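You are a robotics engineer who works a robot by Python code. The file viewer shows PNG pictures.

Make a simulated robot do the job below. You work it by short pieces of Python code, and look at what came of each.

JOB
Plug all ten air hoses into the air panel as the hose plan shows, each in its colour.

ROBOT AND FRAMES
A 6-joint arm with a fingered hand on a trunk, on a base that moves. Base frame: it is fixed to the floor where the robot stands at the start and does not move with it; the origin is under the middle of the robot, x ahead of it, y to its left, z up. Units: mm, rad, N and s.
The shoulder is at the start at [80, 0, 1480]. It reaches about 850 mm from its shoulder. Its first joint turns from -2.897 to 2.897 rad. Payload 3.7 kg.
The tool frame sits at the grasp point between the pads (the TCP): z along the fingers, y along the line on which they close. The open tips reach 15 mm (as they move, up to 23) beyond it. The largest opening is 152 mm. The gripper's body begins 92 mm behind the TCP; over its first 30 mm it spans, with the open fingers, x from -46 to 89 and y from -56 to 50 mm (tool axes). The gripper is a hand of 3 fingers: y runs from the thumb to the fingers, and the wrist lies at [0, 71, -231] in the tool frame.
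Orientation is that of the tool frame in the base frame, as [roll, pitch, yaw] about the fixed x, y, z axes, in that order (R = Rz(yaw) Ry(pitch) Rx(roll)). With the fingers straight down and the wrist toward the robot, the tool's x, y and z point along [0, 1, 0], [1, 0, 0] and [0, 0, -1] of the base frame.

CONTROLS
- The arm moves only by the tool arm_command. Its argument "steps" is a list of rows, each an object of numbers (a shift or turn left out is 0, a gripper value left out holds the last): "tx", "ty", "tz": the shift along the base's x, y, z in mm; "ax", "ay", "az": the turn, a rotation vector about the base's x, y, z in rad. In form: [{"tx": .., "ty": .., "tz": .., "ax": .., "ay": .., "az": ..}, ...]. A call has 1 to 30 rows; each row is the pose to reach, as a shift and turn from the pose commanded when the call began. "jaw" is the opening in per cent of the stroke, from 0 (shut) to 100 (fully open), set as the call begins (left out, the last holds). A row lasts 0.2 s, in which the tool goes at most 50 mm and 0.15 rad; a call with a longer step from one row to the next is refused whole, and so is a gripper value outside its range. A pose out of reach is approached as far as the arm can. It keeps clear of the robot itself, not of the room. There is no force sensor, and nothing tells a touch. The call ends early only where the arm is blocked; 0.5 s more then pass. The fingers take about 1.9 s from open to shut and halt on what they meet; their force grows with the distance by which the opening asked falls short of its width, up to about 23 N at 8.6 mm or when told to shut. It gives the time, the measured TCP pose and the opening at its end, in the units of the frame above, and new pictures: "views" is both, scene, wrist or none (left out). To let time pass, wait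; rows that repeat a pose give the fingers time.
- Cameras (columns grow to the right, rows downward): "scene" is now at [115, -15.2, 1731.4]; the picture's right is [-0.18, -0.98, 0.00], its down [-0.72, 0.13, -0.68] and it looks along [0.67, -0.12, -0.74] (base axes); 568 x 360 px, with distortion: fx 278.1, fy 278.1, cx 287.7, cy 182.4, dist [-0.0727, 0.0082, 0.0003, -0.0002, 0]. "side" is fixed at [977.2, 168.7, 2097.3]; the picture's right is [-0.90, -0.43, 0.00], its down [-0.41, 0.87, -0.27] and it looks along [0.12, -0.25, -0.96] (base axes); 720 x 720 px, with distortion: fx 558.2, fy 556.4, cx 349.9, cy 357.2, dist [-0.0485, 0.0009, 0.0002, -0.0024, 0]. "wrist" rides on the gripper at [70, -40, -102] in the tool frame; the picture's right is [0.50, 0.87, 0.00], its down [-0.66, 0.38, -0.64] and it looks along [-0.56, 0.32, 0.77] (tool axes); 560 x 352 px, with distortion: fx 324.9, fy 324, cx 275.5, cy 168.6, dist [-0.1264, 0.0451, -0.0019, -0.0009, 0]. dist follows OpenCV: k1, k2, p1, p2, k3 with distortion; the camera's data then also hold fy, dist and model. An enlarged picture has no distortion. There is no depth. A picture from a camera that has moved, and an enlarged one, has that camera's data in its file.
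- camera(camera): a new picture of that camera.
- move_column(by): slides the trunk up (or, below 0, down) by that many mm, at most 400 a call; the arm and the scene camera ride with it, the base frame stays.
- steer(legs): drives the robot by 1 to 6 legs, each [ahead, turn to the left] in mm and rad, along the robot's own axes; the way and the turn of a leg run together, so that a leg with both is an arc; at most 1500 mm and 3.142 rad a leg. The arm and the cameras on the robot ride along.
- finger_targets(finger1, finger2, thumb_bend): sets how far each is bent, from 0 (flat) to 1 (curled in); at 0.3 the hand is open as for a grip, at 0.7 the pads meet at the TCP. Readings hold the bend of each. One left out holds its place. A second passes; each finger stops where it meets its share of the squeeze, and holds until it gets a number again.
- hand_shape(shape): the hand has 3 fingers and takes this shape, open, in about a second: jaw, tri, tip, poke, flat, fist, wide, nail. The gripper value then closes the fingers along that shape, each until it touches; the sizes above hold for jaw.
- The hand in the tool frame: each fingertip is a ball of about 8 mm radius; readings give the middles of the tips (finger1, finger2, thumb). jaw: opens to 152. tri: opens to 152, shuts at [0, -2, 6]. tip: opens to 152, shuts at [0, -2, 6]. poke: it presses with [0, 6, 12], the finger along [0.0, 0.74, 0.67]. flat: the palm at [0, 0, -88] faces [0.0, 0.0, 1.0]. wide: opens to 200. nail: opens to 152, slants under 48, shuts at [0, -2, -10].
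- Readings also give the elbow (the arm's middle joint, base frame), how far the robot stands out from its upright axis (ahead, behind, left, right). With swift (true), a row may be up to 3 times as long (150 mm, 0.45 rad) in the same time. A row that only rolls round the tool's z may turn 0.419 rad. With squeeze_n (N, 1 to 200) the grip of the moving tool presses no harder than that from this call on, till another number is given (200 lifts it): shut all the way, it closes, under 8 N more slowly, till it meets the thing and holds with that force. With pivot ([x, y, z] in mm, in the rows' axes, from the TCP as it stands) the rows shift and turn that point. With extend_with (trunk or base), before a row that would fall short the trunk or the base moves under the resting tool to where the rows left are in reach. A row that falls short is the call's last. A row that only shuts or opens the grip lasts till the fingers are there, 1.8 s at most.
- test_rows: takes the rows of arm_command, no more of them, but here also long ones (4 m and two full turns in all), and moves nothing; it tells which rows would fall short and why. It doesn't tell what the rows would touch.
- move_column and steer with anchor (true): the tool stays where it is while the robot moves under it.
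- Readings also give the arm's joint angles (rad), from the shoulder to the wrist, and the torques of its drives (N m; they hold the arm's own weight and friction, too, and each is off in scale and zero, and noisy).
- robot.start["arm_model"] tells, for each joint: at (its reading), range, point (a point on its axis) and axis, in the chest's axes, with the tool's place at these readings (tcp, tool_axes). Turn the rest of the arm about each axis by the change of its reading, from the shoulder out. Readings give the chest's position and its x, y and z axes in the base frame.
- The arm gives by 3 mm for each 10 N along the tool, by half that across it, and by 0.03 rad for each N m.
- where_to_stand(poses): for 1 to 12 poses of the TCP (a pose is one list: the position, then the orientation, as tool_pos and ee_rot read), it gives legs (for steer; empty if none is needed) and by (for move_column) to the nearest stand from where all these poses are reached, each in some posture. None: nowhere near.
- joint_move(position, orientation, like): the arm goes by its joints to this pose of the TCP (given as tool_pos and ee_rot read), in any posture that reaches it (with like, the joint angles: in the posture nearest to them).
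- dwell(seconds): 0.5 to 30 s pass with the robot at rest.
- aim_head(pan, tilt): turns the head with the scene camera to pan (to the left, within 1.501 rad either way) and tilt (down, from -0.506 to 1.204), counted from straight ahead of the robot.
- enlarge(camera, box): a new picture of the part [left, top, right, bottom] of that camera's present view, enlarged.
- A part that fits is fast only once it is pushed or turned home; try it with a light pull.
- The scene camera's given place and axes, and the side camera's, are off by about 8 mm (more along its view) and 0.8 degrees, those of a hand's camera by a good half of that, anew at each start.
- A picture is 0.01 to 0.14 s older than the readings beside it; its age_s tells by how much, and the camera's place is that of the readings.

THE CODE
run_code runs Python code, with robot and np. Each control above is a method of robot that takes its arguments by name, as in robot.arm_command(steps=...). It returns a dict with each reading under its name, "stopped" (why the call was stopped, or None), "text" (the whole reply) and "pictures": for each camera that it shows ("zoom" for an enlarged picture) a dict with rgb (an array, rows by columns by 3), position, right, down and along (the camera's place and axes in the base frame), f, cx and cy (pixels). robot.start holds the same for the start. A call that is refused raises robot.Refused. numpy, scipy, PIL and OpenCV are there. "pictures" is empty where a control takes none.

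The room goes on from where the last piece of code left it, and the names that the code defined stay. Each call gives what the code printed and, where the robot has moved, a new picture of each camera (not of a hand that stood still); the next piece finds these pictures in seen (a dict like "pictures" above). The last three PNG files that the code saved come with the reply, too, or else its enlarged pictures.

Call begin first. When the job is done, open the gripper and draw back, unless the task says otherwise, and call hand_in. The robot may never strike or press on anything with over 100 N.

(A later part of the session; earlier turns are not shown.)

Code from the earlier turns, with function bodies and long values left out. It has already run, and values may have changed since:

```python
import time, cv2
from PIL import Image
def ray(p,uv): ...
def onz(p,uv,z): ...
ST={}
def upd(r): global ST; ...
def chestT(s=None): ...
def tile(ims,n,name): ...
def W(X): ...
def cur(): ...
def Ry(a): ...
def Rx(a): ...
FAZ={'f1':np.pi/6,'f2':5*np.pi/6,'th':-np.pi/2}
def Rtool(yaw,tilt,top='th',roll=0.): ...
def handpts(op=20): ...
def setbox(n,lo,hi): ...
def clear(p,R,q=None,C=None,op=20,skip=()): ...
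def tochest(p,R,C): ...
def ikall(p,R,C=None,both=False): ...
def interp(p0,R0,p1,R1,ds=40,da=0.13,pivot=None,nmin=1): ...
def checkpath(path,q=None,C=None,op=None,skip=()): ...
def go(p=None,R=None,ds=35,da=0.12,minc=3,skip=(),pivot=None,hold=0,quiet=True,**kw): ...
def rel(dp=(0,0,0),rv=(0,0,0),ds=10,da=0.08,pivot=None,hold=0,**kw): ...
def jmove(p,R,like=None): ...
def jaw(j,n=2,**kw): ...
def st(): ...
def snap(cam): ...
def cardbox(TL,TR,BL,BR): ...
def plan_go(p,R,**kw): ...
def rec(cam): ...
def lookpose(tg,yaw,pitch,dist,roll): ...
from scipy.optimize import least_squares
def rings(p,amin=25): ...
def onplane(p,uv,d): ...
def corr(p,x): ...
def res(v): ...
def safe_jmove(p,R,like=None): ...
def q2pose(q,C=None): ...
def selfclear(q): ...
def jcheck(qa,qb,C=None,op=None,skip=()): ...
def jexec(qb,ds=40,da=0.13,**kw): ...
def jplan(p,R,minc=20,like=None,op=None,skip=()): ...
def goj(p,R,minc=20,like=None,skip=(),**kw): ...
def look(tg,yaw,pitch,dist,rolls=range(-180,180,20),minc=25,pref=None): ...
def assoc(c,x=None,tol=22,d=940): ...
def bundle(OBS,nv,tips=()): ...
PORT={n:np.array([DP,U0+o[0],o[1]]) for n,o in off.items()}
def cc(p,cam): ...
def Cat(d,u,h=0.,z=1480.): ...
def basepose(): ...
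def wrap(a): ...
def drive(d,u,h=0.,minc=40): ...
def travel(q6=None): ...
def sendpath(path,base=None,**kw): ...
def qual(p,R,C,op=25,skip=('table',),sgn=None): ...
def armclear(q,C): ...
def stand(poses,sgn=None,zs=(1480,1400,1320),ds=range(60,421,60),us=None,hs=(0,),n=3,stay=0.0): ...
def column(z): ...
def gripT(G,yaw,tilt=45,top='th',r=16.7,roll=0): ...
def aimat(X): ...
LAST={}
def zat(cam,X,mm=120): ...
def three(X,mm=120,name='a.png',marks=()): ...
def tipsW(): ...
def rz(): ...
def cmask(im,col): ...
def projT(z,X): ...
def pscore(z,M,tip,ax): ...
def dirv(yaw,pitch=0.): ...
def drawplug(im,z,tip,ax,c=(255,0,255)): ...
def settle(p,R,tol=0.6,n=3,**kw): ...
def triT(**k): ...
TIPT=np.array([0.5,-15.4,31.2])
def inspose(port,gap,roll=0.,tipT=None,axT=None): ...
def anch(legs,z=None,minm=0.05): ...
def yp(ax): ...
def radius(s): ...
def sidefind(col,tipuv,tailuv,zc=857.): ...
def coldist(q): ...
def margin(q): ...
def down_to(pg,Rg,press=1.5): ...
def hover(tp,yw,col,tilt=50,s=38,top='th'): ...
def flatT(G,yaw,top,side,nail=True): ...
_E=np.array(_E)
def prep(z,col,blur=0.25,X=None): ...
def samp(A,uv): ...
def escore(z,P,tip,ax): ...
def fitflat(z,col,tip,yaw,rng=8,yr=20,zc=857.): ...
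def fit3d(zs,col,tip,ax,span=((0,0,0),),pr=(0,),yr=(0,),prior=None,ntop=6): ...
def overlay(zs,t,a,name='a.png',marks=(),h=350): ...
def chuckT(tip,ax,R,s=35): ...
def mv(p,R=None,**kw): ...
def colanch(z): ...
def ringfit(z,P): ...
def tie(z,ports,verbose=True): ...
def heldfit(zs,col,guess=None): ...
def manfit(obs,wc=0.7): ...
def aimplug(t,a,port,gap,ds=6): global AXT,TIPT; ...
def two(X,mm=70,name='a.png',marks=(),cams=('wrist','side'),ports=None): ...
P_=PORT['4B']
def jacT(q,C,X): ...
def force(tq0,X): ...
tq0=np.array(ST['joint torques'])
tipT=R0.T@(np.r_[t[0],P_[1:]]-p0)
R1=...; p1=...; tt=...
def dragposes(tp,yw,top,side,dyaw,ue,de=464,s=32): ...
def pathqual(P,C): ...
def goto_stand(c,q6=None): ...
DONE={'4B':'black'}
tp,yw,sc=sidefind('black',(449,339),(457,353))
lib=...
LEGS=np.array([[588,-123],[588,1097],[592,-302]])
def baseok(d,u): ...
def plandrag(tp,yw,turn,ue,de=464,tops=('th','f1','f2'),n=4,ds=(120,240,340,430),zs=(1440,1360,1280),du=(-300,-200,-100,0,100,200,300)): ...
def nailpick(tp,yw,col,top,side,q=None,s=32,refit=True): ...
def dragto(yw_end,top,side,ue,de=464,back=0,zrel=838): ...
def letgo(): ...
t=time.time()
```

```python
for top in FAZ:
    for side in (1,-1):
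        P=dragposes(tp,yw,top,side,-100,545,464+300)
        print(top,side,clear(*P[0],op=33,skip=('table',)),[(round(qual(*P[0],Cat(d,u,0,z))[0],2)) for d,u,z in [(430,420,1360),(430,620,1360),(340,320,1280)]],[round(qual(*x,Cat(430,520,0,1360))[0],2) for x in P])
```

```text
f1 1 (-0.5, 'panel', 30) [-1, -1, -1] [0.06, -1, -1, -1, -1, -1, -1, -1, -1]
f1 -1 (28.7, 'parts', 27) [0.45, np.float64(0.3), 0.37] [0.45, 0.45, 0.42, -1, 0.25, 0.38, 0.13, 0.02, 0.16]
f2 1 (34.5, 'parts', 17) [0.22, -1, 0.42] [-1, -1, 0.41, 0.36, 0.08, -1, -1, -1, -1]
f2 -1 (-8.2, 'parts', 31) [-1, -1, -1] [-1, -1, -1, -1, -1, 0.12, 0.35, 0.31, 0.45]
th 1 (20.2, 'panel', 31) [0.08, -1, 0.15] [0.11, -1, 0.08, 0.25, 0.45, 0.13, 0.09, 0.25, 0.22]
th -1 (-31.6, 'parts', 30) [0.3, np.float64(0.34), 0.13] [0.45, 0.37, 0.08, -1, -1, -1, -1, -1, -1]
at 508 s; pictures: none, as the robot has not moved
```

```python
lib=r'''
def plugaxT(top,side):return Rtool(90*side,0,top).T@np.array([1.,0,0])
def swing(qa,qb,C,aT,G0,G1,n=14):
    """turn as in a joint-linear move, but with the grip point on a straight line"""
    P=[];ys=[]
    for k in np.linspace(0,1,n+1):
        p,R=q2pose(qa*(1-k)+qb*k,C);a=R@aT;ys.append(np.arctan2(a[1],a[0]))
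        lean=np.arccos(np.clip(-R[2,2],-1,1));G=G0*(1-k)+G1*k+[0,0,60*np.sin(lean)]
        P.append((G-R@[0,0,-10.],R))
    ys=np.unwrap(ys);return P,np.degrees(ys[-1]-ys[0])
def follow(P,q,C):
    m=.3
    for p,R in P:
        s=ikall(p,R,C)
        if not s:return -1,q
        qn=min(s,key=lambda x:np.abs(x-q).sum())
        if np.abs(qn-q).max()>1.0:return -1,q
        q=qn;m=min(m,margin(q),-q[5]*.8,(q[3]-.3)*.6)
    return m,q
def gp(P):return P[0]+P[1]@[0,0,-10.]
def plandrag(tp,yw,turn,ue,de=464,tops=('th','f1','f2'),n=3,ds=(120,240,340,430),zs=(1440,1360,1280),du=(-300,-200,-100,0,100,200,300),errs=(0,25,50,75)):
    b,h0=basepose();out=[];G=tp-dirv(yw)*32;G[2]=tp[2]+2
    cand=[(b[0],b[1],np.degrees(h0),z) for z in tuple(zs)+(b[2],)]+[(d,min((ue+tp[1])/2+x,860),0,z) for d in ds for x in du for z in zs]
    for top in tops:
        for side in (1,-1):
            P0_=flatT(G,yw,top,side);P1=flatT(G+[0,0,40],yw,top,side);aT=plugaxT(top,side)
            if clear(*P0_,op=33,skip=('table',))[0]<6:continue
            for c in cand:
                if not baseok(c[0],c[1]):continue
                C=Cat(*c);m0,q0_=qual(*P0_,C)
                if m0<0.08 or armclear(q0_,C)<20:continue
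                m1,q1=follow([P1,(P1[0]+[0,0,20],P1[1])],q0_,C)
                if m1<0.04:continue
                for back in ([0] if c[0]<150 else [0,c[0]-130]):
                    o=back*dirv(c[2])
                    for err in errs:
                        dy=np.sign(turn or 1)*max(abs(turn)-err,0);E=flatT(np.array([de,ue,885.])+o,yw+dy,top,side);m2,q2=qual(*E,C);m=-1
                        if m2>0.06:
                            P,ty=swing(q1,q2,C,aT,gp(P1),gp(E))
                            if abs(ty-dy)<40:m=min(m0,m1,m2,follow(P+[(E[0]-[0,0,47],E[1])],q1,C)[0])
                        if m>0.04:
                            out.append((m-err/300+(0.08 if top=='th' else 0)+(0.06 if c[0]==b[0] else 0),round(float(m),2),top,side,round(dy),tuple(round(x) for x in c),round(back),q0_,q2));break
                        if abs(turn)<=err:break
    out.sort(key=lambda x:-x[0])
    for o in out[:n]:print(o[1:7])
    return out
def dragto(yw_end,top,side,ue,qend,de=464,back=0,zrel=838):
    if back:
        r=upd(robot.steer(legs=[[-float(back),0]]))
        if r['stopped']:print(r['stopped'])
    C=chestT();E=flatT([de,ue,885.],yw_end,top,side);q2=min(ikall(*E),key=lambda x:np.abs(x-qend).sum())
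    P,ty=swing(np.array(ST['joint angles']),q2,C,plugaxT(top,side),gp(cur()),gp(E));path=[];last=cur()
    for k,nx in enumerate(P[1:]+[E]):path+=interp(*last,*nx,20 if k<11 else 9,0.11);last=nx
    path+=interp(*last,*flatT([de+2,ue,zrel],yw_end,top,side),8,0.09)
    c=checkpath(path,op=16)
    if not c['ok'] or c['clear'][0]<-3:raise RuntimeError(str(c))
    sendpath(path);print('at edge',rz())
'''
open('lib14.py','a').write(lib);exec(lib)
t=time.time();pl=plandrag(tp,yw,-180-yw,545);print(time.time()-t)
```

```text
(0.2, 'f2', 1, -176, (340, 220, 0, 1440), 0)
(0.18, 'f2', 1, -176, (340, 120, 0, 1360), 0)
(0.15, 'f2', 1, -176, (340, 220, 0, 1440), 210)
0.9287631511688232
at 508 s; pictures: none, as the robot has not moved
```

```python
o=pl[0];_,m,top,side,dy,c,back,qs_,qe=o;print(qs_,qe)
rel([-60,0,60],ds=30)
goto_stand(c,qs_[6]);aimat(tp)
print(nailpick(tp,yw,'black',top,side,qs_,s=29))
```

```text
[-0.247  0.564  0.     0.789 -0.631 -0.947 -2.03 ] [-1.227  0.039  0.     1.684  0.685 -1.574  1.806]
base [ 346.  223. 1399.] 0.8
Traceback (most recent call last):
  File "code88", line 5, in <module>
    print(nailpick(tp,yw,'black',top,side,qs_,s=29))
          ~~~~~~~~^^^^^^^^^^^^^^^^^^^^^^^^^^^^^^^^^
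RuntimeError: no joint plan [array([-0.223,  0.495,  0.   ,  1.148, -0.538, -1.183, -2.223])]
at 531 s; pictures: scene, wrist, side
```

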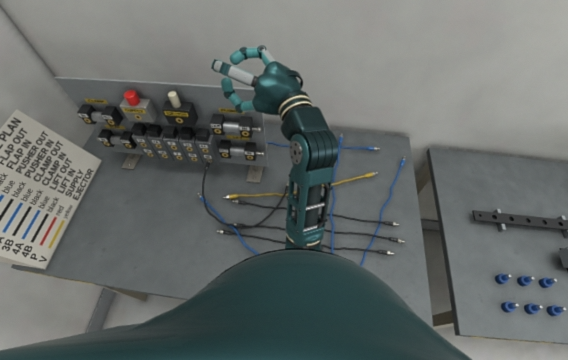

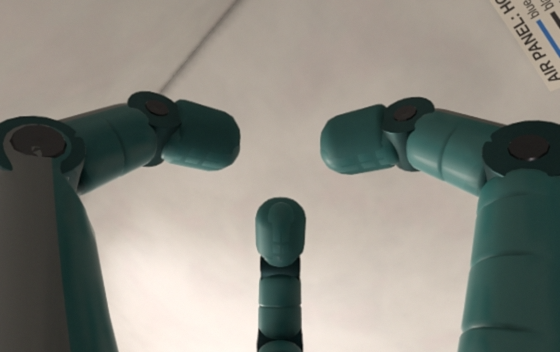

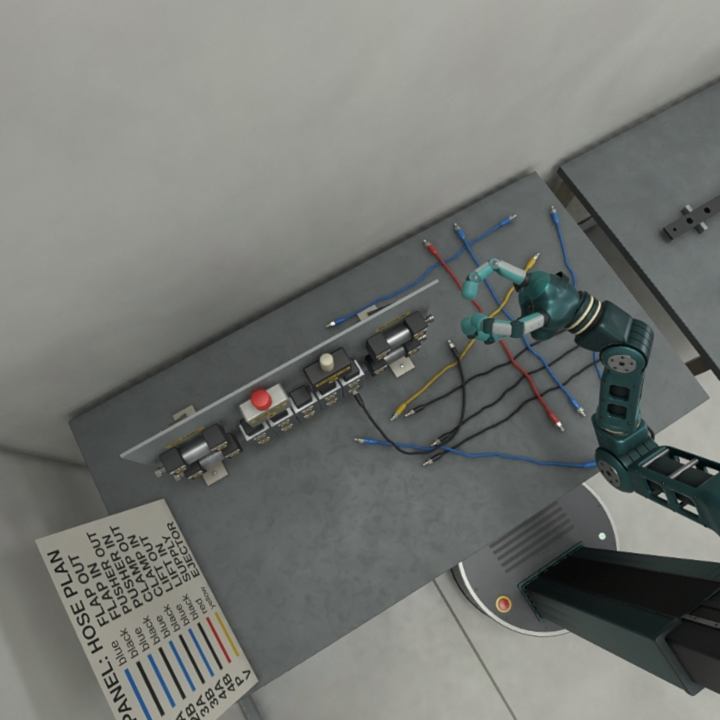

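```python
lib=r'''
_rng=np.random.default_rng(1)
def jok(qa,qb,mc,op,skip,C):
    n=int(np.abs(qb-qa).max()/0.09)+2;ts=np.linspace(0,1,n);ts=ts[np.argsort(np.abs(ts-0.5))]
    for t in ts:
        q=qa*(1-t)+qb*t
        if coldist(q)<min(76,coldist(qa)-1,coldist(qb)-1):return False
        p,R=q2pose(q,C)
        if clear(p,R,q,C,op,skip)[0]<mc or (0.1<t<0.9 and selfclear(q)<-20):return False
    return True
def jplan(p,R,minc=20,like=None,op=None,skip=()):
    qa=np.array(ST['joint angles']);C=chestT();sol=[q for q in ikall(np.array(p,float),R) if margin(q)>0.02]
    op=ST['opening'] if op is None else op
    sol.sort(key=lambda x:np.abs(x-(qa if like is None else like)).sum())
    if like is not None:sol=sol[:1]
    for qb in sol:
        mc=min(minc,clear(*q2pose(qa),qa,C,op,skip)[0]-2,clear(*q2pose(qb),qb,C,op,skip)[0]-2)
        if mc<3:continue
        if jok(qa,qb,mc,op,skip,C):return [qb]
        for i in range(400):
            sg=0.3+i/250;k=_rng.uniform(0.2,0.8);m=qa*(1-k)+qb*k+_rng.normal(size=7)*sg*np.array([.6,.6,0,.8,.5,.5,.6])
            if margin(m)<0.1 or m[5]>-0.25 or selfclear(m)<0 or clear(*q2pose(m,C),m,C,op,skip)[0]<max(mc,40):continue
            if jok(qa,m,mc,op,skip,C) and jok(m,qb,mc,op,skip,C):return [m,qb]
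    return None
'''
open('lib15.py','w').write(lib);exec(lib)
print(nailpick(tp,yw,'black',top,side,qs_,s=29))
```

```text
wrist fit [-1.  -2.1  0. ] -1.8 0.55
tips [860.9 858.4 858.9] [[21.1, -12.0], [16.2, -10.2], [17.3, -11.4]]
True
at 546 s; pictures: scene, wrist, side, a.png
```

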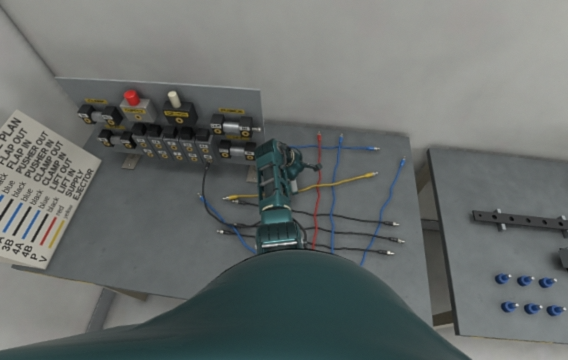

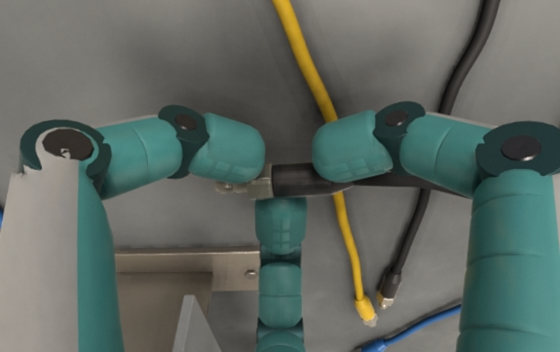

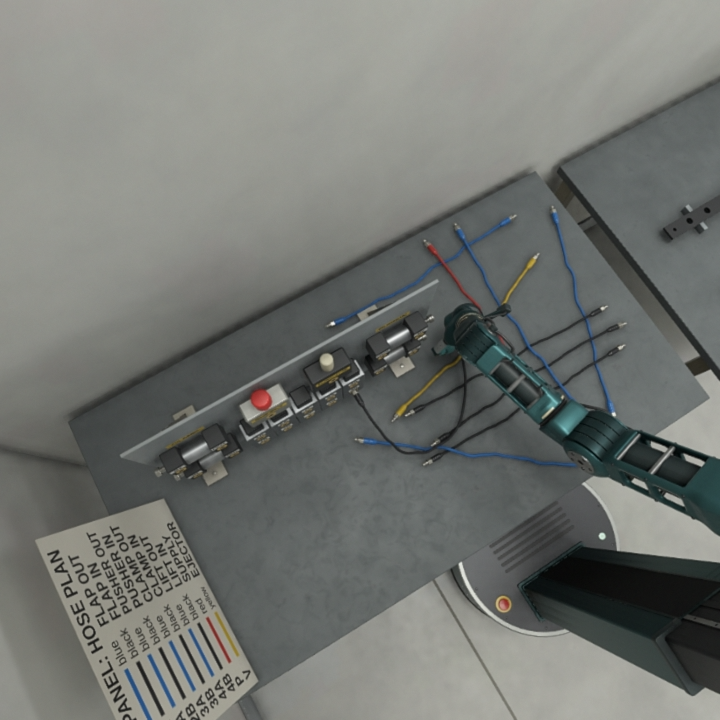

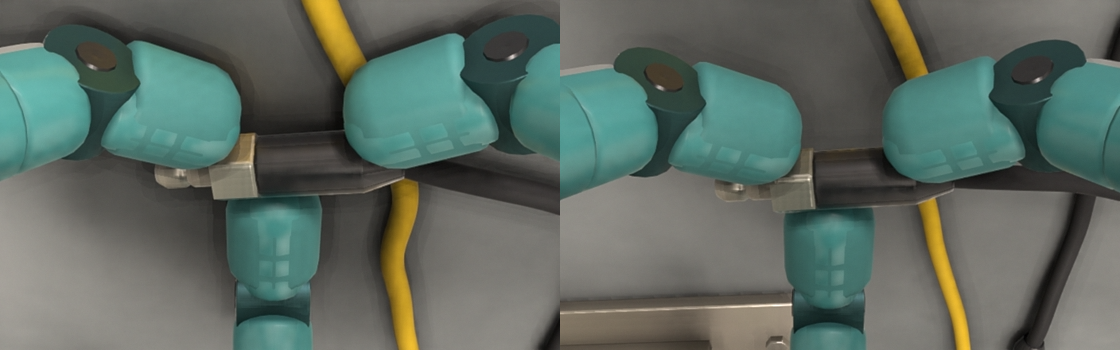

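```python
dragto(yw+dy,top,side,545,qe,de=468,back=back);st()
z=zat('wrist',gp(cur()),150);overlay([z],gp(cur()),np.array([-1.,0,0]))
```

```text
at edge [[20.0, -13.0], [16.2, -10.2], [16.5, -10.8]]
t 557.4 p [470.228 549.593 827.7  ] z [ 0.002 -0.002 -1.   ] q [-1.208  0.038  0.     1.508  0.691 -1.44   1.691] op 20.0 tips [[17.3, 10.0, -13.0], [-14.1, 7.9, -10.2], [0.3, -16.5, -10.8]] base [ 345.071  223.374 1439.4  ] 0.013
at 558 s; pictures: scene, wrist, side, a.png
```

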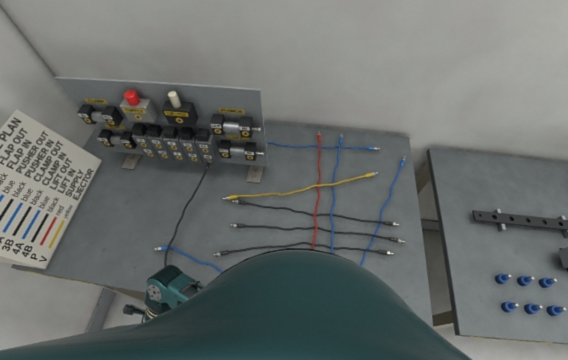

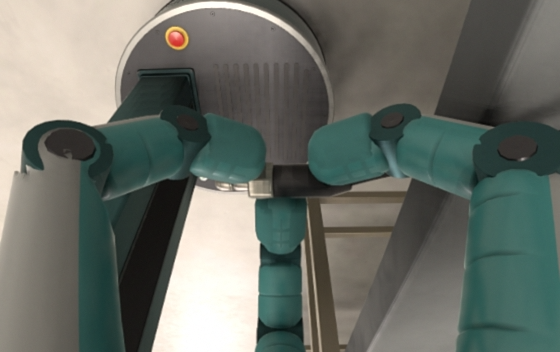

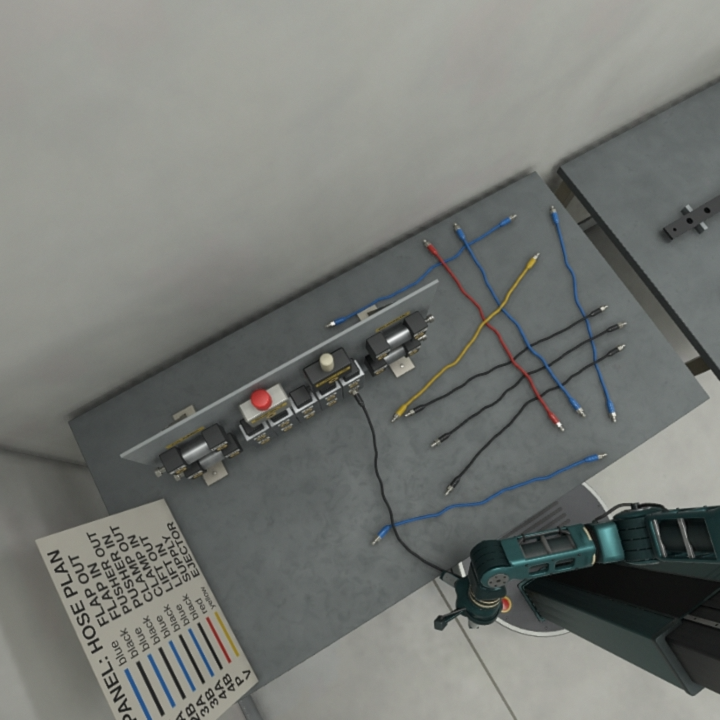

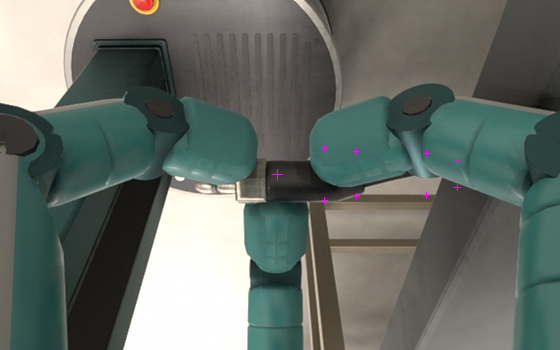

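```python
rel([-16,0,-6],ds=6)
letgo()
upd(robot.hand_shape(shape='jaw'));jaw(24,n=3)
travel(-1.5)
z=zat('side',np.array([490,550,820.]),170)
```

```text
at 575 s; pictures: scene, wrist, side, 576_zoom.png
```

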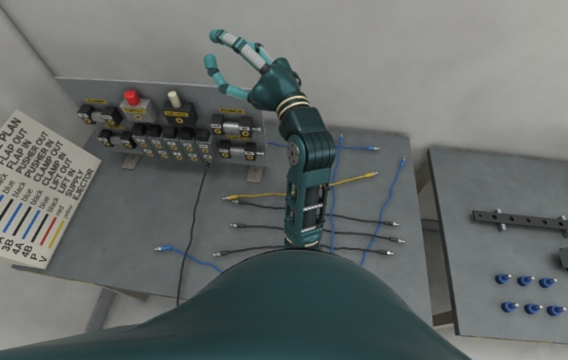

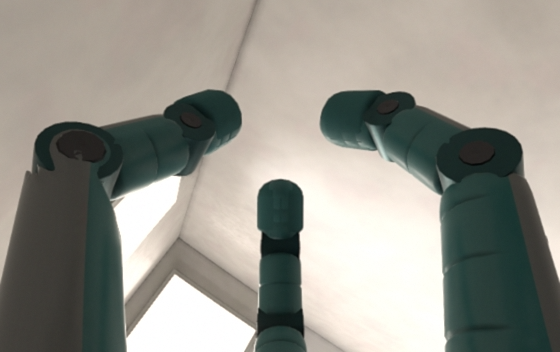

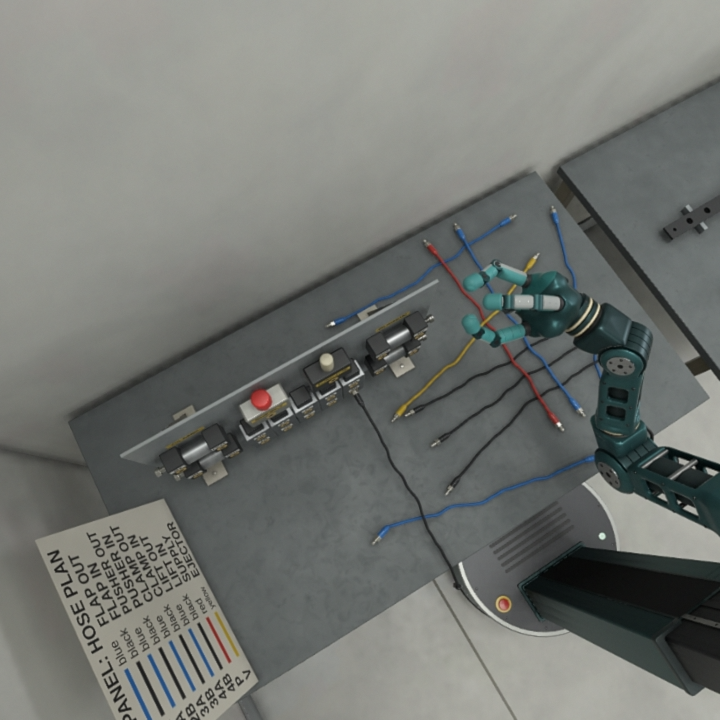

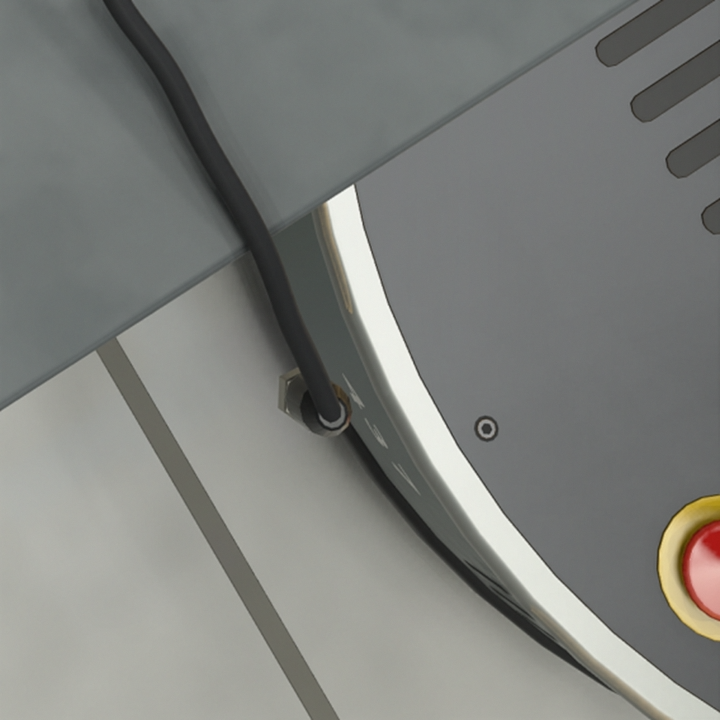

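```python
lib=r'''
def insT(port,gap,roll=0,tilt=84):
    R=Rx(np.radians(roll))@Rtool(0,tilt,'f1');return PORT[port]-[gap+35,0,0]-R[:,2]*6,R
def hangstand(G,port,rolls=(0,),tilt=5):
    R=Rtool(180,tilt,'f1');p=G-R[:,2]*6;b,h0=basepose();out=[]
    for d,u,h in [(b[0],b[1],np.degrees(h0))]+[(d,G[1]+x,0) for d in (120,170,220,260) for x in range(-100,351,50)]:
        if not baseok(d,u):continue
        m1,z1_=max((min(qual(p+[0,0,dz],R,Cat(d,u,h,z))[0] for dz in (0,70,170)),z) for z in (1440,1380,1320))
        if m1<0.05:continue
        for ro in rolls:
            m2,z2=max((min(qual(*insT(port,g,ro),Cat(d,u,h,z))[0] for g in (90,-20)),z) for z in (1480,1420,1360,1300,1240))
            out.append((min(m1,m2)-abs(ro)/300+(0.1 if d==b[0] else 0),round(float(m1),2),round(float(m2),2),(round(d),round(u),round(h),z1_),z2,ro))
    out.sort(key=lambda x:-x[0]);print([o[1:] for o in out[:3]]);return out[0]
def hangviews(G,tilt=8):
    R=Rtool(180,tilt,'f1');p=G-R[:,2]*6
    if ST['shape']!='jaw':upd(robot.hand_shape(shape='jaw'))
    if abs(ST['opening']-60)>4:jaw(40,n=2,squeeze_n=200)
    a=p+[-42,-45,50];a[2]=max(a[2],850);b=p+[-30,10,35];b[2]=max(b[2],835)
    mv(a,R);z1_=zat('wrist',G,170);go(b,R,ds=15);z2_=zat('wrist',G,150);return [z1_,z2_]
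def fithang(zs,zside,col,tailuv,zr=(745,845)):
    tails=[W(onz(zside,tailuv,z)) for z in np.arange(zr[0],zr[1],3.)];Pb=[prep(z,col,1.0,tails[len(tails)//2]) for z in zs];c=[]
    for X in tails:
        for pi in range(-95,-14,10):
            for ya in (120,150,180,210,240):
                a=dirv(ya,pi);c.append((sum(escore(z,P,X+a*50.5,a) for z,P in zip(zs,Pb)),X,a))
    c.sort(key=lambda x:-x[0]);best=None
    o,v=ray(zside,tailuv);o=W(o);v=W(v)
    def prior(t,a):
        e=t-a*50.5-o;e=e-v*(e@v);return 0.004*(e@e)
    for sc,X,a in c[:3]:
        t,a,s=fit3d(zs,col,X+a*50.5,a+1e-6,prior=prior,ntop=1)
        if best is None or sum(s)>sum(best[2]):best=(t,a,s)
    print('hang tip',np.round(best[0],1),'dir',yp(best[1]),best[2]);return best[:2]
'''
open('lib16.py','w').write(lib);exec(lib)
zside=z;G=W(onz(zside,(333,417),775))-[0,0,15];print(G)
hs=hangstand(G,'LIFT_IN',rolls=(-30,0,30))
goto_stand(hs[3],-1.5)
zs=hangviews(G);t,a=fithang(zs,zside,'black',(333,417));overlay(zs+[zside],t,a)
```

```text
[473.135 559.276 760.   ]
[(0.34, 0.41, (170, 609, 0, 1440), 1240, 0), (0.37, 0.28, (170, 659, 0, 1440), 1240, 0), (0.37, 0.41, (170, 659, 0, 1440), 1240, -30)]
base [ 166.  614. 1439.] -1.0
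hang tip [493.5 578.1 759.4] dir [ 49.2 -65. ] [0.65, 0.65]
at 592 s; pictures: scene, wrist, side, a.png
```

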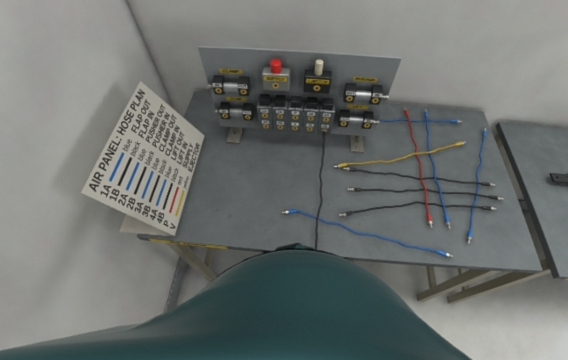

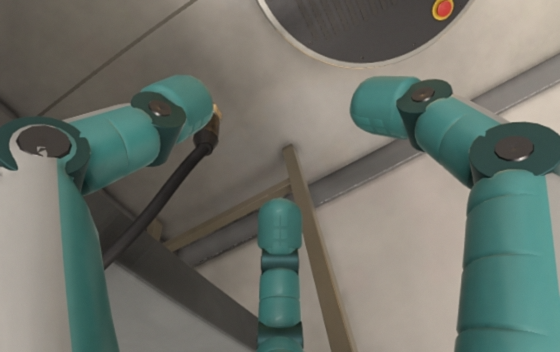

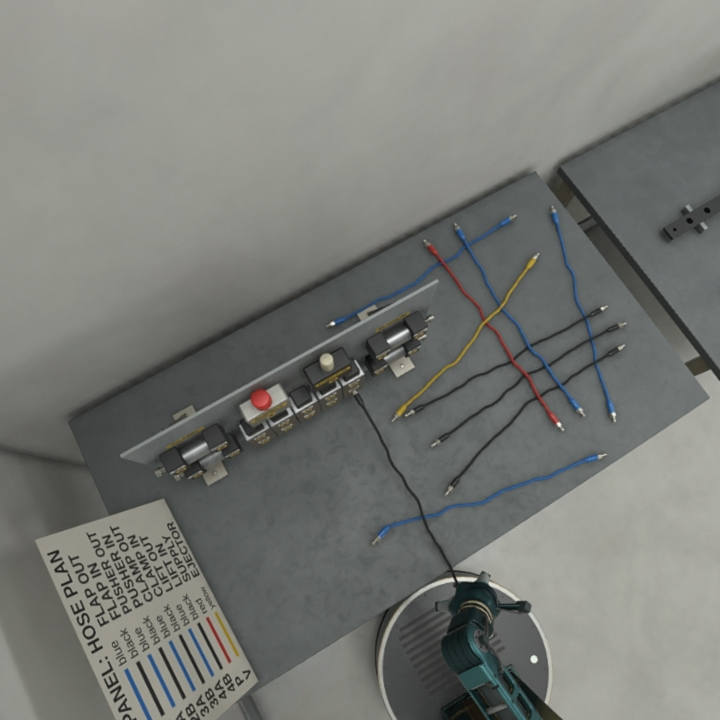

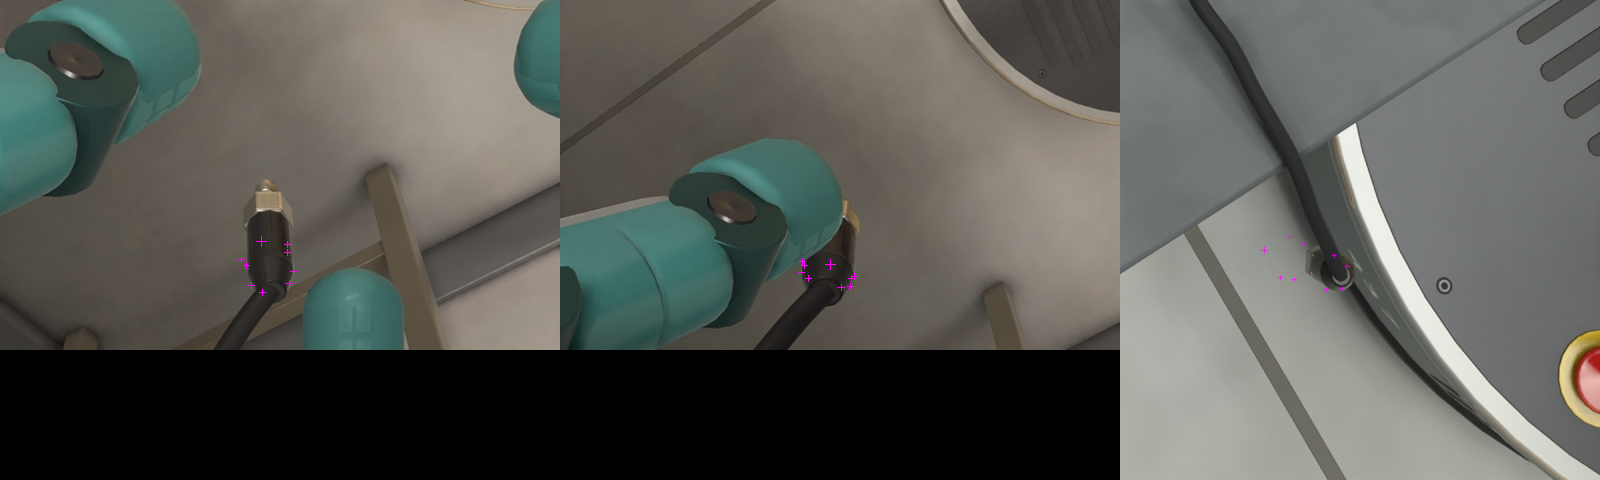

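```python
lib=r'''
def escore(z,P,tip,ax):
    v=W(z['position'])-(tip-ax*25);v/=np.linalg.norm(v);l=np.cross(ax,v);sn=np.linalg.norm(l);l/=sn+1e-9;n=np.cross(l,ax)
    X=tip-_E[:,:1]*ax+_E[:,1:2]*l+_E[:,2:3]*n;N=(_E[:,3:4]*ax/max(sn,0.4)+_E[:,4:5]*l)*P['h'];k=len(X)
    C=tip-np.arange(25,49,2.)[:,None]*ax;C=np.vstack([C+l*3.3,C-l*3.3])
    uv=projT(z,np.vstack([X+N,X-N,C]));a=samp(P['L'],uv);t=samp(P['t'],uv);m=samp(P['m'],uv[2*k:])
    d=np.linalg.norm(a[:k]-a[k:2*k],axis=1);w=(1-np.maximum(t[:k],t[k:2*k]))
    return float((np.tanh(d/0.7)*w*_E[:,5]).sum()/_E[:,5].sum()+0.25*((2*m-1)*(1-t[2*k:])).mean())*min(1,0.25+sn*1.1)
def ptsfit(obs,guess):
    def dec(x):
        a=x[3:]/np.linalg.norm(x[3:]);return x[:3],a
    def res(x):
        t,a=dec(x);e=[]
        for z,s,uv in obs:
            X=t-a*s;e+=list((projT(z,X[None])[0]-uv)*np.linalg.norm(X-W(z['position']))/z['f'])
        return np.r_[e,np.linalg.norm(x[3:])-1]
    r=least_squares(res,np.r_[guess[0],guess[1]]);t,a=dec(r.x);print('tip',np.round(t,1),yp(a),np.round(r.fun[:-1],1));return t,a
def hangviews(G,tilt=8):
    R=Rtool(180,tilt,'f1');p=G-R[:,2]*6
    if ST['shape']!='jaw':upd(robot.hand_shape(shape='jaw'))
    if abs(ST['opening']-60)>4:jaw(40,n=2,squeeze_n=200)
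    a=p+[-62,-45,45];a[2]=max(a[2],835);b=p+[-40,-18,30];b[2]=max(b[2],825)
    mv(a,R);z1_=zat('wrist',G,170);go(b,R,ds=15);z2_=zat('wrist',G,150);return [z1_,z2_]
'''
open('lib16.py','a').write(lib);exec(lib)
t1,a1=fithang(zs,zside,'black',(333,417))
t,a=ptsfit([(zs[0],50.5,(271,291)),(zs[1],50.5,(266,291)),(zside,50.5,(333,417)),(zs[0],3.5,(266,187)),(zside,18,(304,395))],(G,np.array([0,0,-1.])))
overlay(zs+[zside],t1,a1)
```

```text
hang tip [479.4 560.7 756.9] dir [-118.7  -86.4] [np.float64(0.54), np.float64(0.34)]
tip [480.6 561.6 755.7] [-63.  -88.7] [ 1.1 -0.  -0.3 -0.8 -0.9 -0.7 -0.   0.8  0.9  0.1]
at 592 s; pictures: a.png
```

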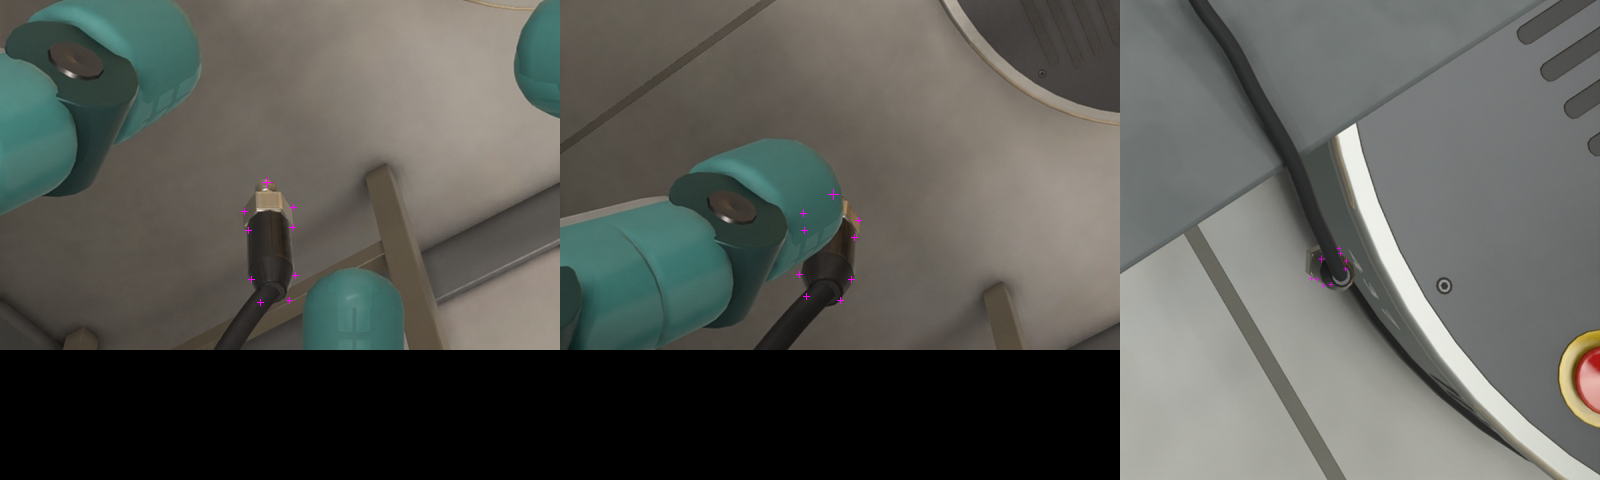

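```python
lib=r'''
def chuckpick(t,a,s=35):
    want=np.clip(np.degrees(np.arctan2(-a[0],-a[2])),-5,30);side=np.clip(np.degrees(np.arcsin(a[1])),-15,15);best=None
    for tilt in np.arange(want,-9,-3.):
        R=Rx(np.radians(side))@Rtool(180,tilt,'f1');p,_=chuckT(t,a,R,s)
        if clear(p,R,op=38)[0]>=5 and qual(p,R,chestT())[0]>0.05:best=(p,R);break
    if best is None:raise RuntimeError('no chuck pose')
    p,R=best;print('tilt',round(tilt),'misalign',round(np.degrees(np.arccos(a@R[:,2]))))
    go(p+[-22,0,25],R,ds=12,minc=0);jaw(26,n=2);go(p+[-8,0,10],R,ds=6,minc=0);go(p,R,ds=4,minc=-2,hold=1)
    w1=zat('wrist',t-a*25,120)
    jaw(0,n=5,squeeze_n=200);r0=rz()
    rel([0,0,40],ds=10);w3=zat('wrist',tipsW().mean(0),120);print(r0,rz(),ST['opening'])
    tile([w['rgb'] for w in (w1,w3)],2,'b.png');rr=[x[0] for x in rz()]
    return 9.5<np.mean(rr)<15
def reach_ok(anchor,X):return np.linalg.norm(np.array(X)-anchor)
'''
open('lib16.py','a').write(lib);exec(lib)
print(chuckpick(t,a))
```

```text
tilt -1 misalign 0
[[11.8, 5.5], [11.8, 4.3], [11.4, 3.9]] [[11.8, 5.5], [11.8, 4.3], [11.4, 3.9]] 12.0
True
at 600 s; pictures: scene, wrist, side, b.png
```

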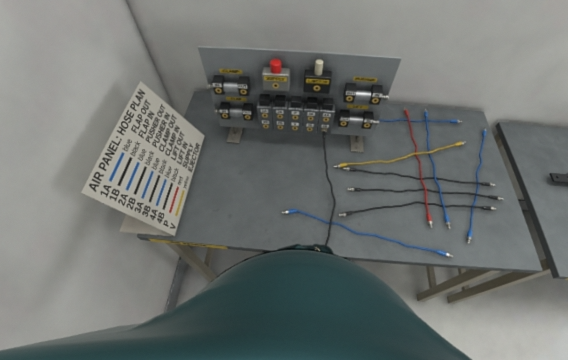

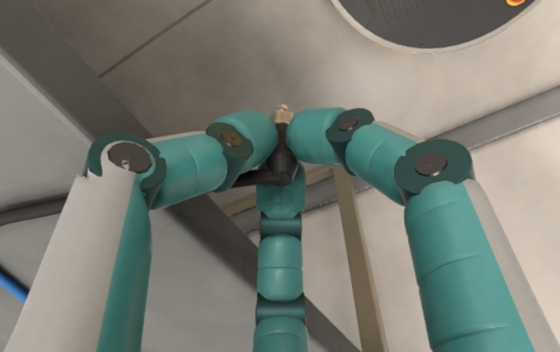

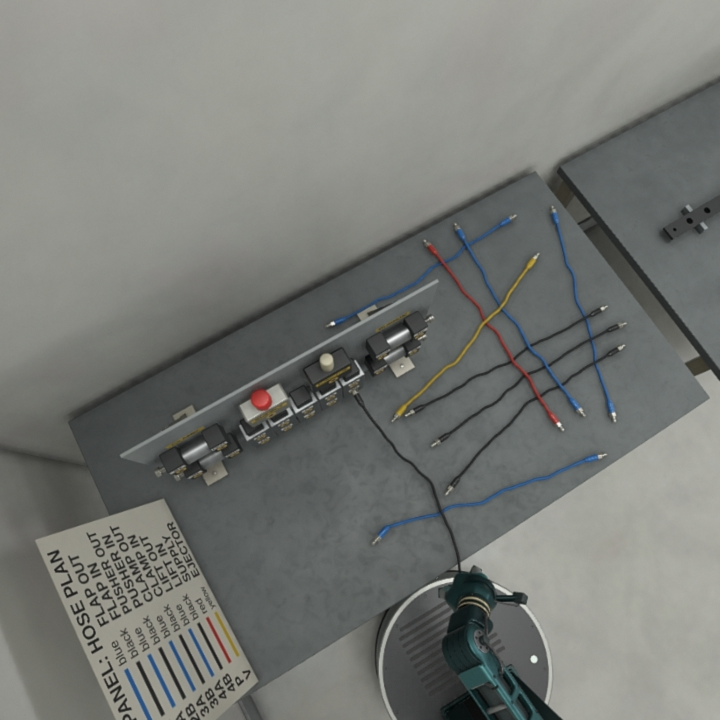

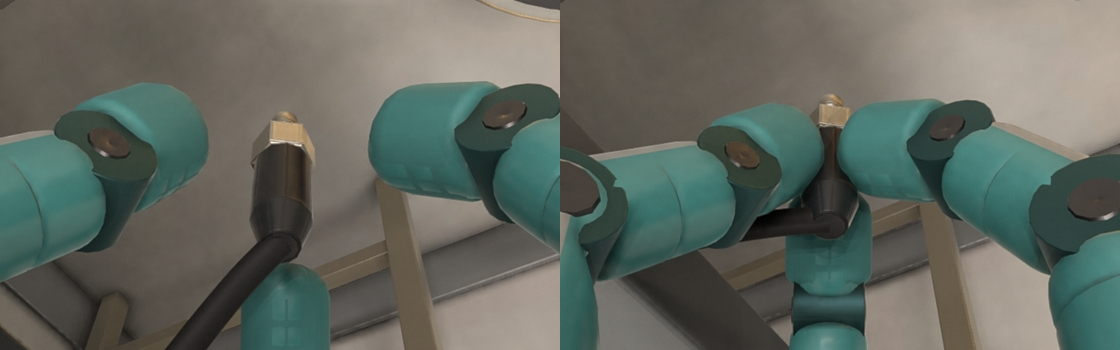

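```python
lib=r'''
def carry(port,zcol,roll=0,tilt=86,gap=30,high=40):
    p0,R0=cur();go([505,p0[1],905],ds=14,minc=0)
    c=plan_go([540,p0[1],965],R0)
    if c['ok'] and c['margin']>0.03:go([540,p0[1],965],ds=16)
    P=PORT[port];R=Rx(np.radians(roll))@Rtool(0,tilt-8,'f1');pm=np.array([745,(P[1]*2+p0[1])/3,max(P[2],1000)+high])
    goj(pm,R,ds=22,da=0.1)
    if abs(zcol-basepose()[0][2])>15:colanch(zcol)
    p,R=insT(port,gap,roll,tilt);go(p-[40,0,0],R,ds=15,da=0.08);go(p,R,ds=12);print(rz(),np.array(ST['joint angles']))
def near(port):
    return sorted([n for n in PORT if n not in DONE],key=lambda n:np.linalg.norm(PORT[n]-PORT[port]))[:2]
def lookport(port,gap=30,mm=95,cams=('wrist','side')):
    P=PORT[port];return two(P-[gap+12,0,0] if gap>10 else P-[20,0,0],mm=mm,ports=near(port),cams=cams,marks=[P,P-[gap+3.5,0,0]])
'''
open('lib17.py','w').write(lib);exec(lib)
carry('LIFT_IN',1270);aimat(PORT['LIFT_IN']);zs=lookport('LIFT_IN')
```

```text
[[10.5, 4.9], [12.6, 4.7], [11.4, 3.9]] [ 0.559  0.564  0.     1.306  1.091 -1.368  0.044]
wrist [('LIFT_IN', np.float64(0.97))] [-0.8 -1.5 -0.7]
side [('LIFT_IN', np.float64(0.83))] [ 0.   0.9 -0.2]
at 619 s; pictures: scene, wrist, side, a.png
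```

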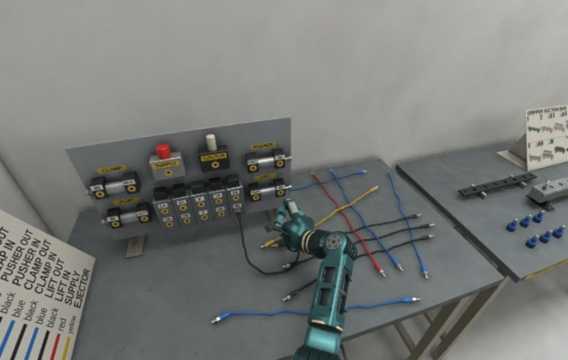

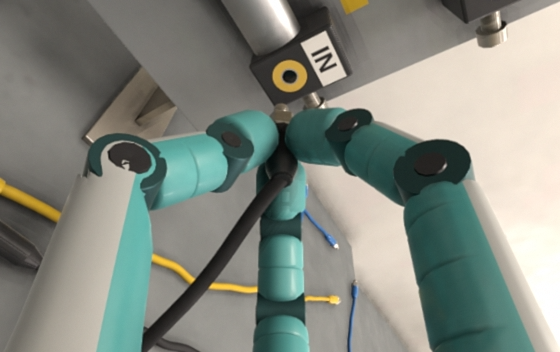

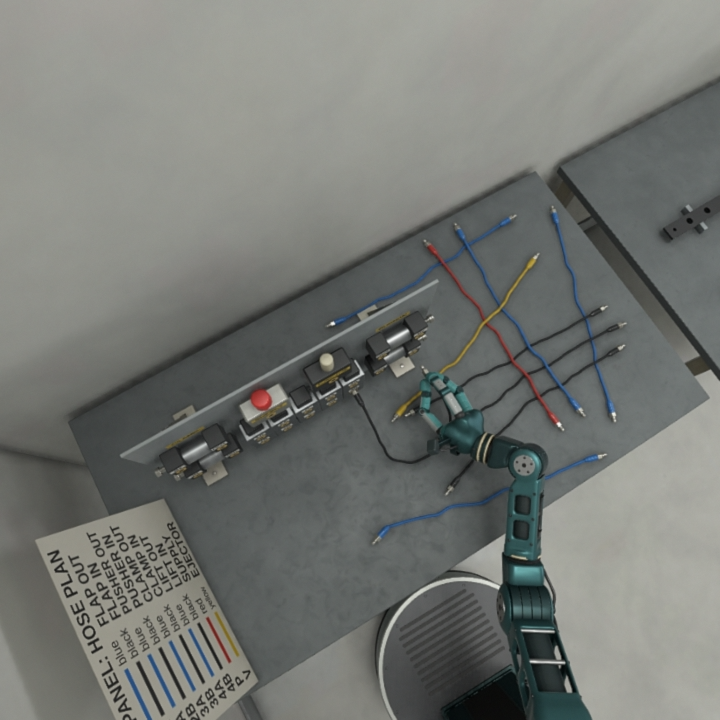

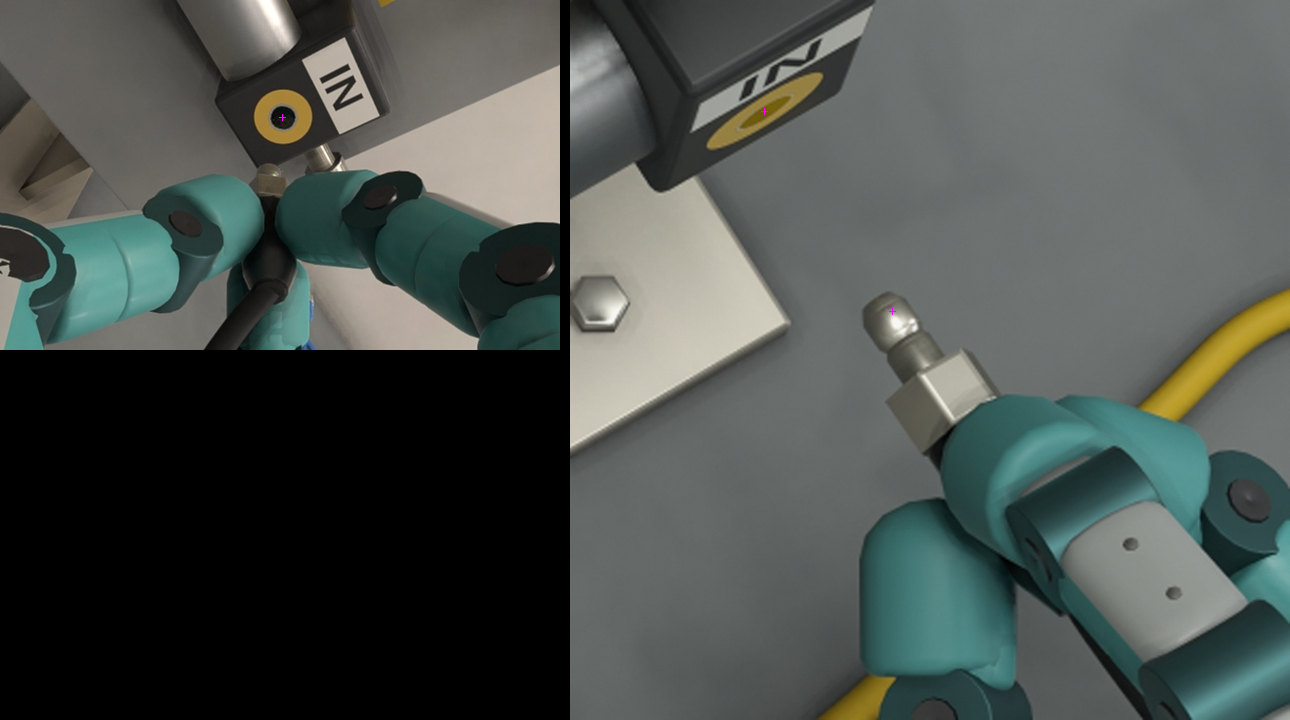

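```python
lib=r'''
def pushin(port,t,a,fmax=24):
    P=PORT[port];pt,Rt=aimplug(t,a,port,6);e=pt-cur()[0]
    if np.linalg.norm(e[1:])>1.3:rel(np.r_[0,e[1:]]*0.7,hold=1)
    tq0=np.array(ST['joint torques']);log=[];ok=False;peak=0
    def state():
        p1,R1=cur();tt=p1+R1@TIPT;F=force(tq0,tt);log.append((round(float(tt[0]-P[0]),1),round(float(F[0]))));return tt[0]-P[0],F
    tot=0
    for i in range(20):
        s=4 if i<2 else 2.5;rel([s,0,0],hold=1);tot+=s;dep,F=state()
        if dep<5 and F[0]>12:print('BLOCKED',log);rel([-tot,0,0],ds=4,hold=1);return False
        if F[0]>fmax and dep>12.5:ok=True;break
        if F[0]>fmax+14 or dep>20:break
    print('push',log,'lat',np.round((cur()[0]+cur()[1]@TIPT-P)[1:],1),np.round(F[1:],1));log=[];d1=dep
    rel([-max(F[0],0)*0.42,0,0],ds=3,hold=1);state()
    for i in range(7):
        rel([-2.5,0,0],hold=1);dep,F=state()
        if F[0]<-8 or dep<d1-6:break
    print('pull',log);held=F[0]<-8 and dep>d1-5
    rel([5,0,0],hold=1);return ok and held
def release(port,col,up=60):
    jaw(22,n=3);rel([-28,0,10],ds=8);rel([-45,0,up],ds=15);DONE[port]=col
    z=zat('side',PORT[port]-[22,0,0],75);Image.fromarray(cv2.resize(z['rgb'],(360,360),interpolation=cv2.INTER_AREA)).save('c.png')
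def mf(w_ball,w_tail,s_ball,s_hex=None):
    o=[(zs[0],3.5,w_ball),(zs[1],3.5,(s_ball[0]-570,s_ball[1]))]
    if w_tail:o.append((zs[0],50.5,w_tail))
    if s_hex:o.append((zs[1],13.7,(s_hex[0]-570,s_hex[1])))
    return manfit(o)
'''
open('lib17.py','a').write(lib);exec(lib)
t,a=mf((269,175),(273,291),(890,318),(925,376))
ok=pushin('LIFT_IN',t,a);print(ok)
if ok:release('LIFT_IN','black')
```

```text
tip [913.1 414.3 991.7] dir [ 2.3 -3. ] s 37.3 off [-0.   0.7 -0.2] rel tool 2.9 res [-0.1 -0.1 -0.4 -0.  -0.1 -0.2  0.6  0.1]
push [(0.4, 1), (2.0, 0), (3.4, 0), (4.4, 7), (8.0, 5), (8.4, 8), (9.4, 11), (10.4, 15), (13.7, 12), (13.9, 16), (14.4, 19), (14.6, 25)] lat [0.2 1. ] [-1.1  0.8]
pull [(14.3, 3), (14.0, 0), (13.7, -4), (13.5, -10)]
True
at 637 s; pictures: scene, wrist, side, c.png
```

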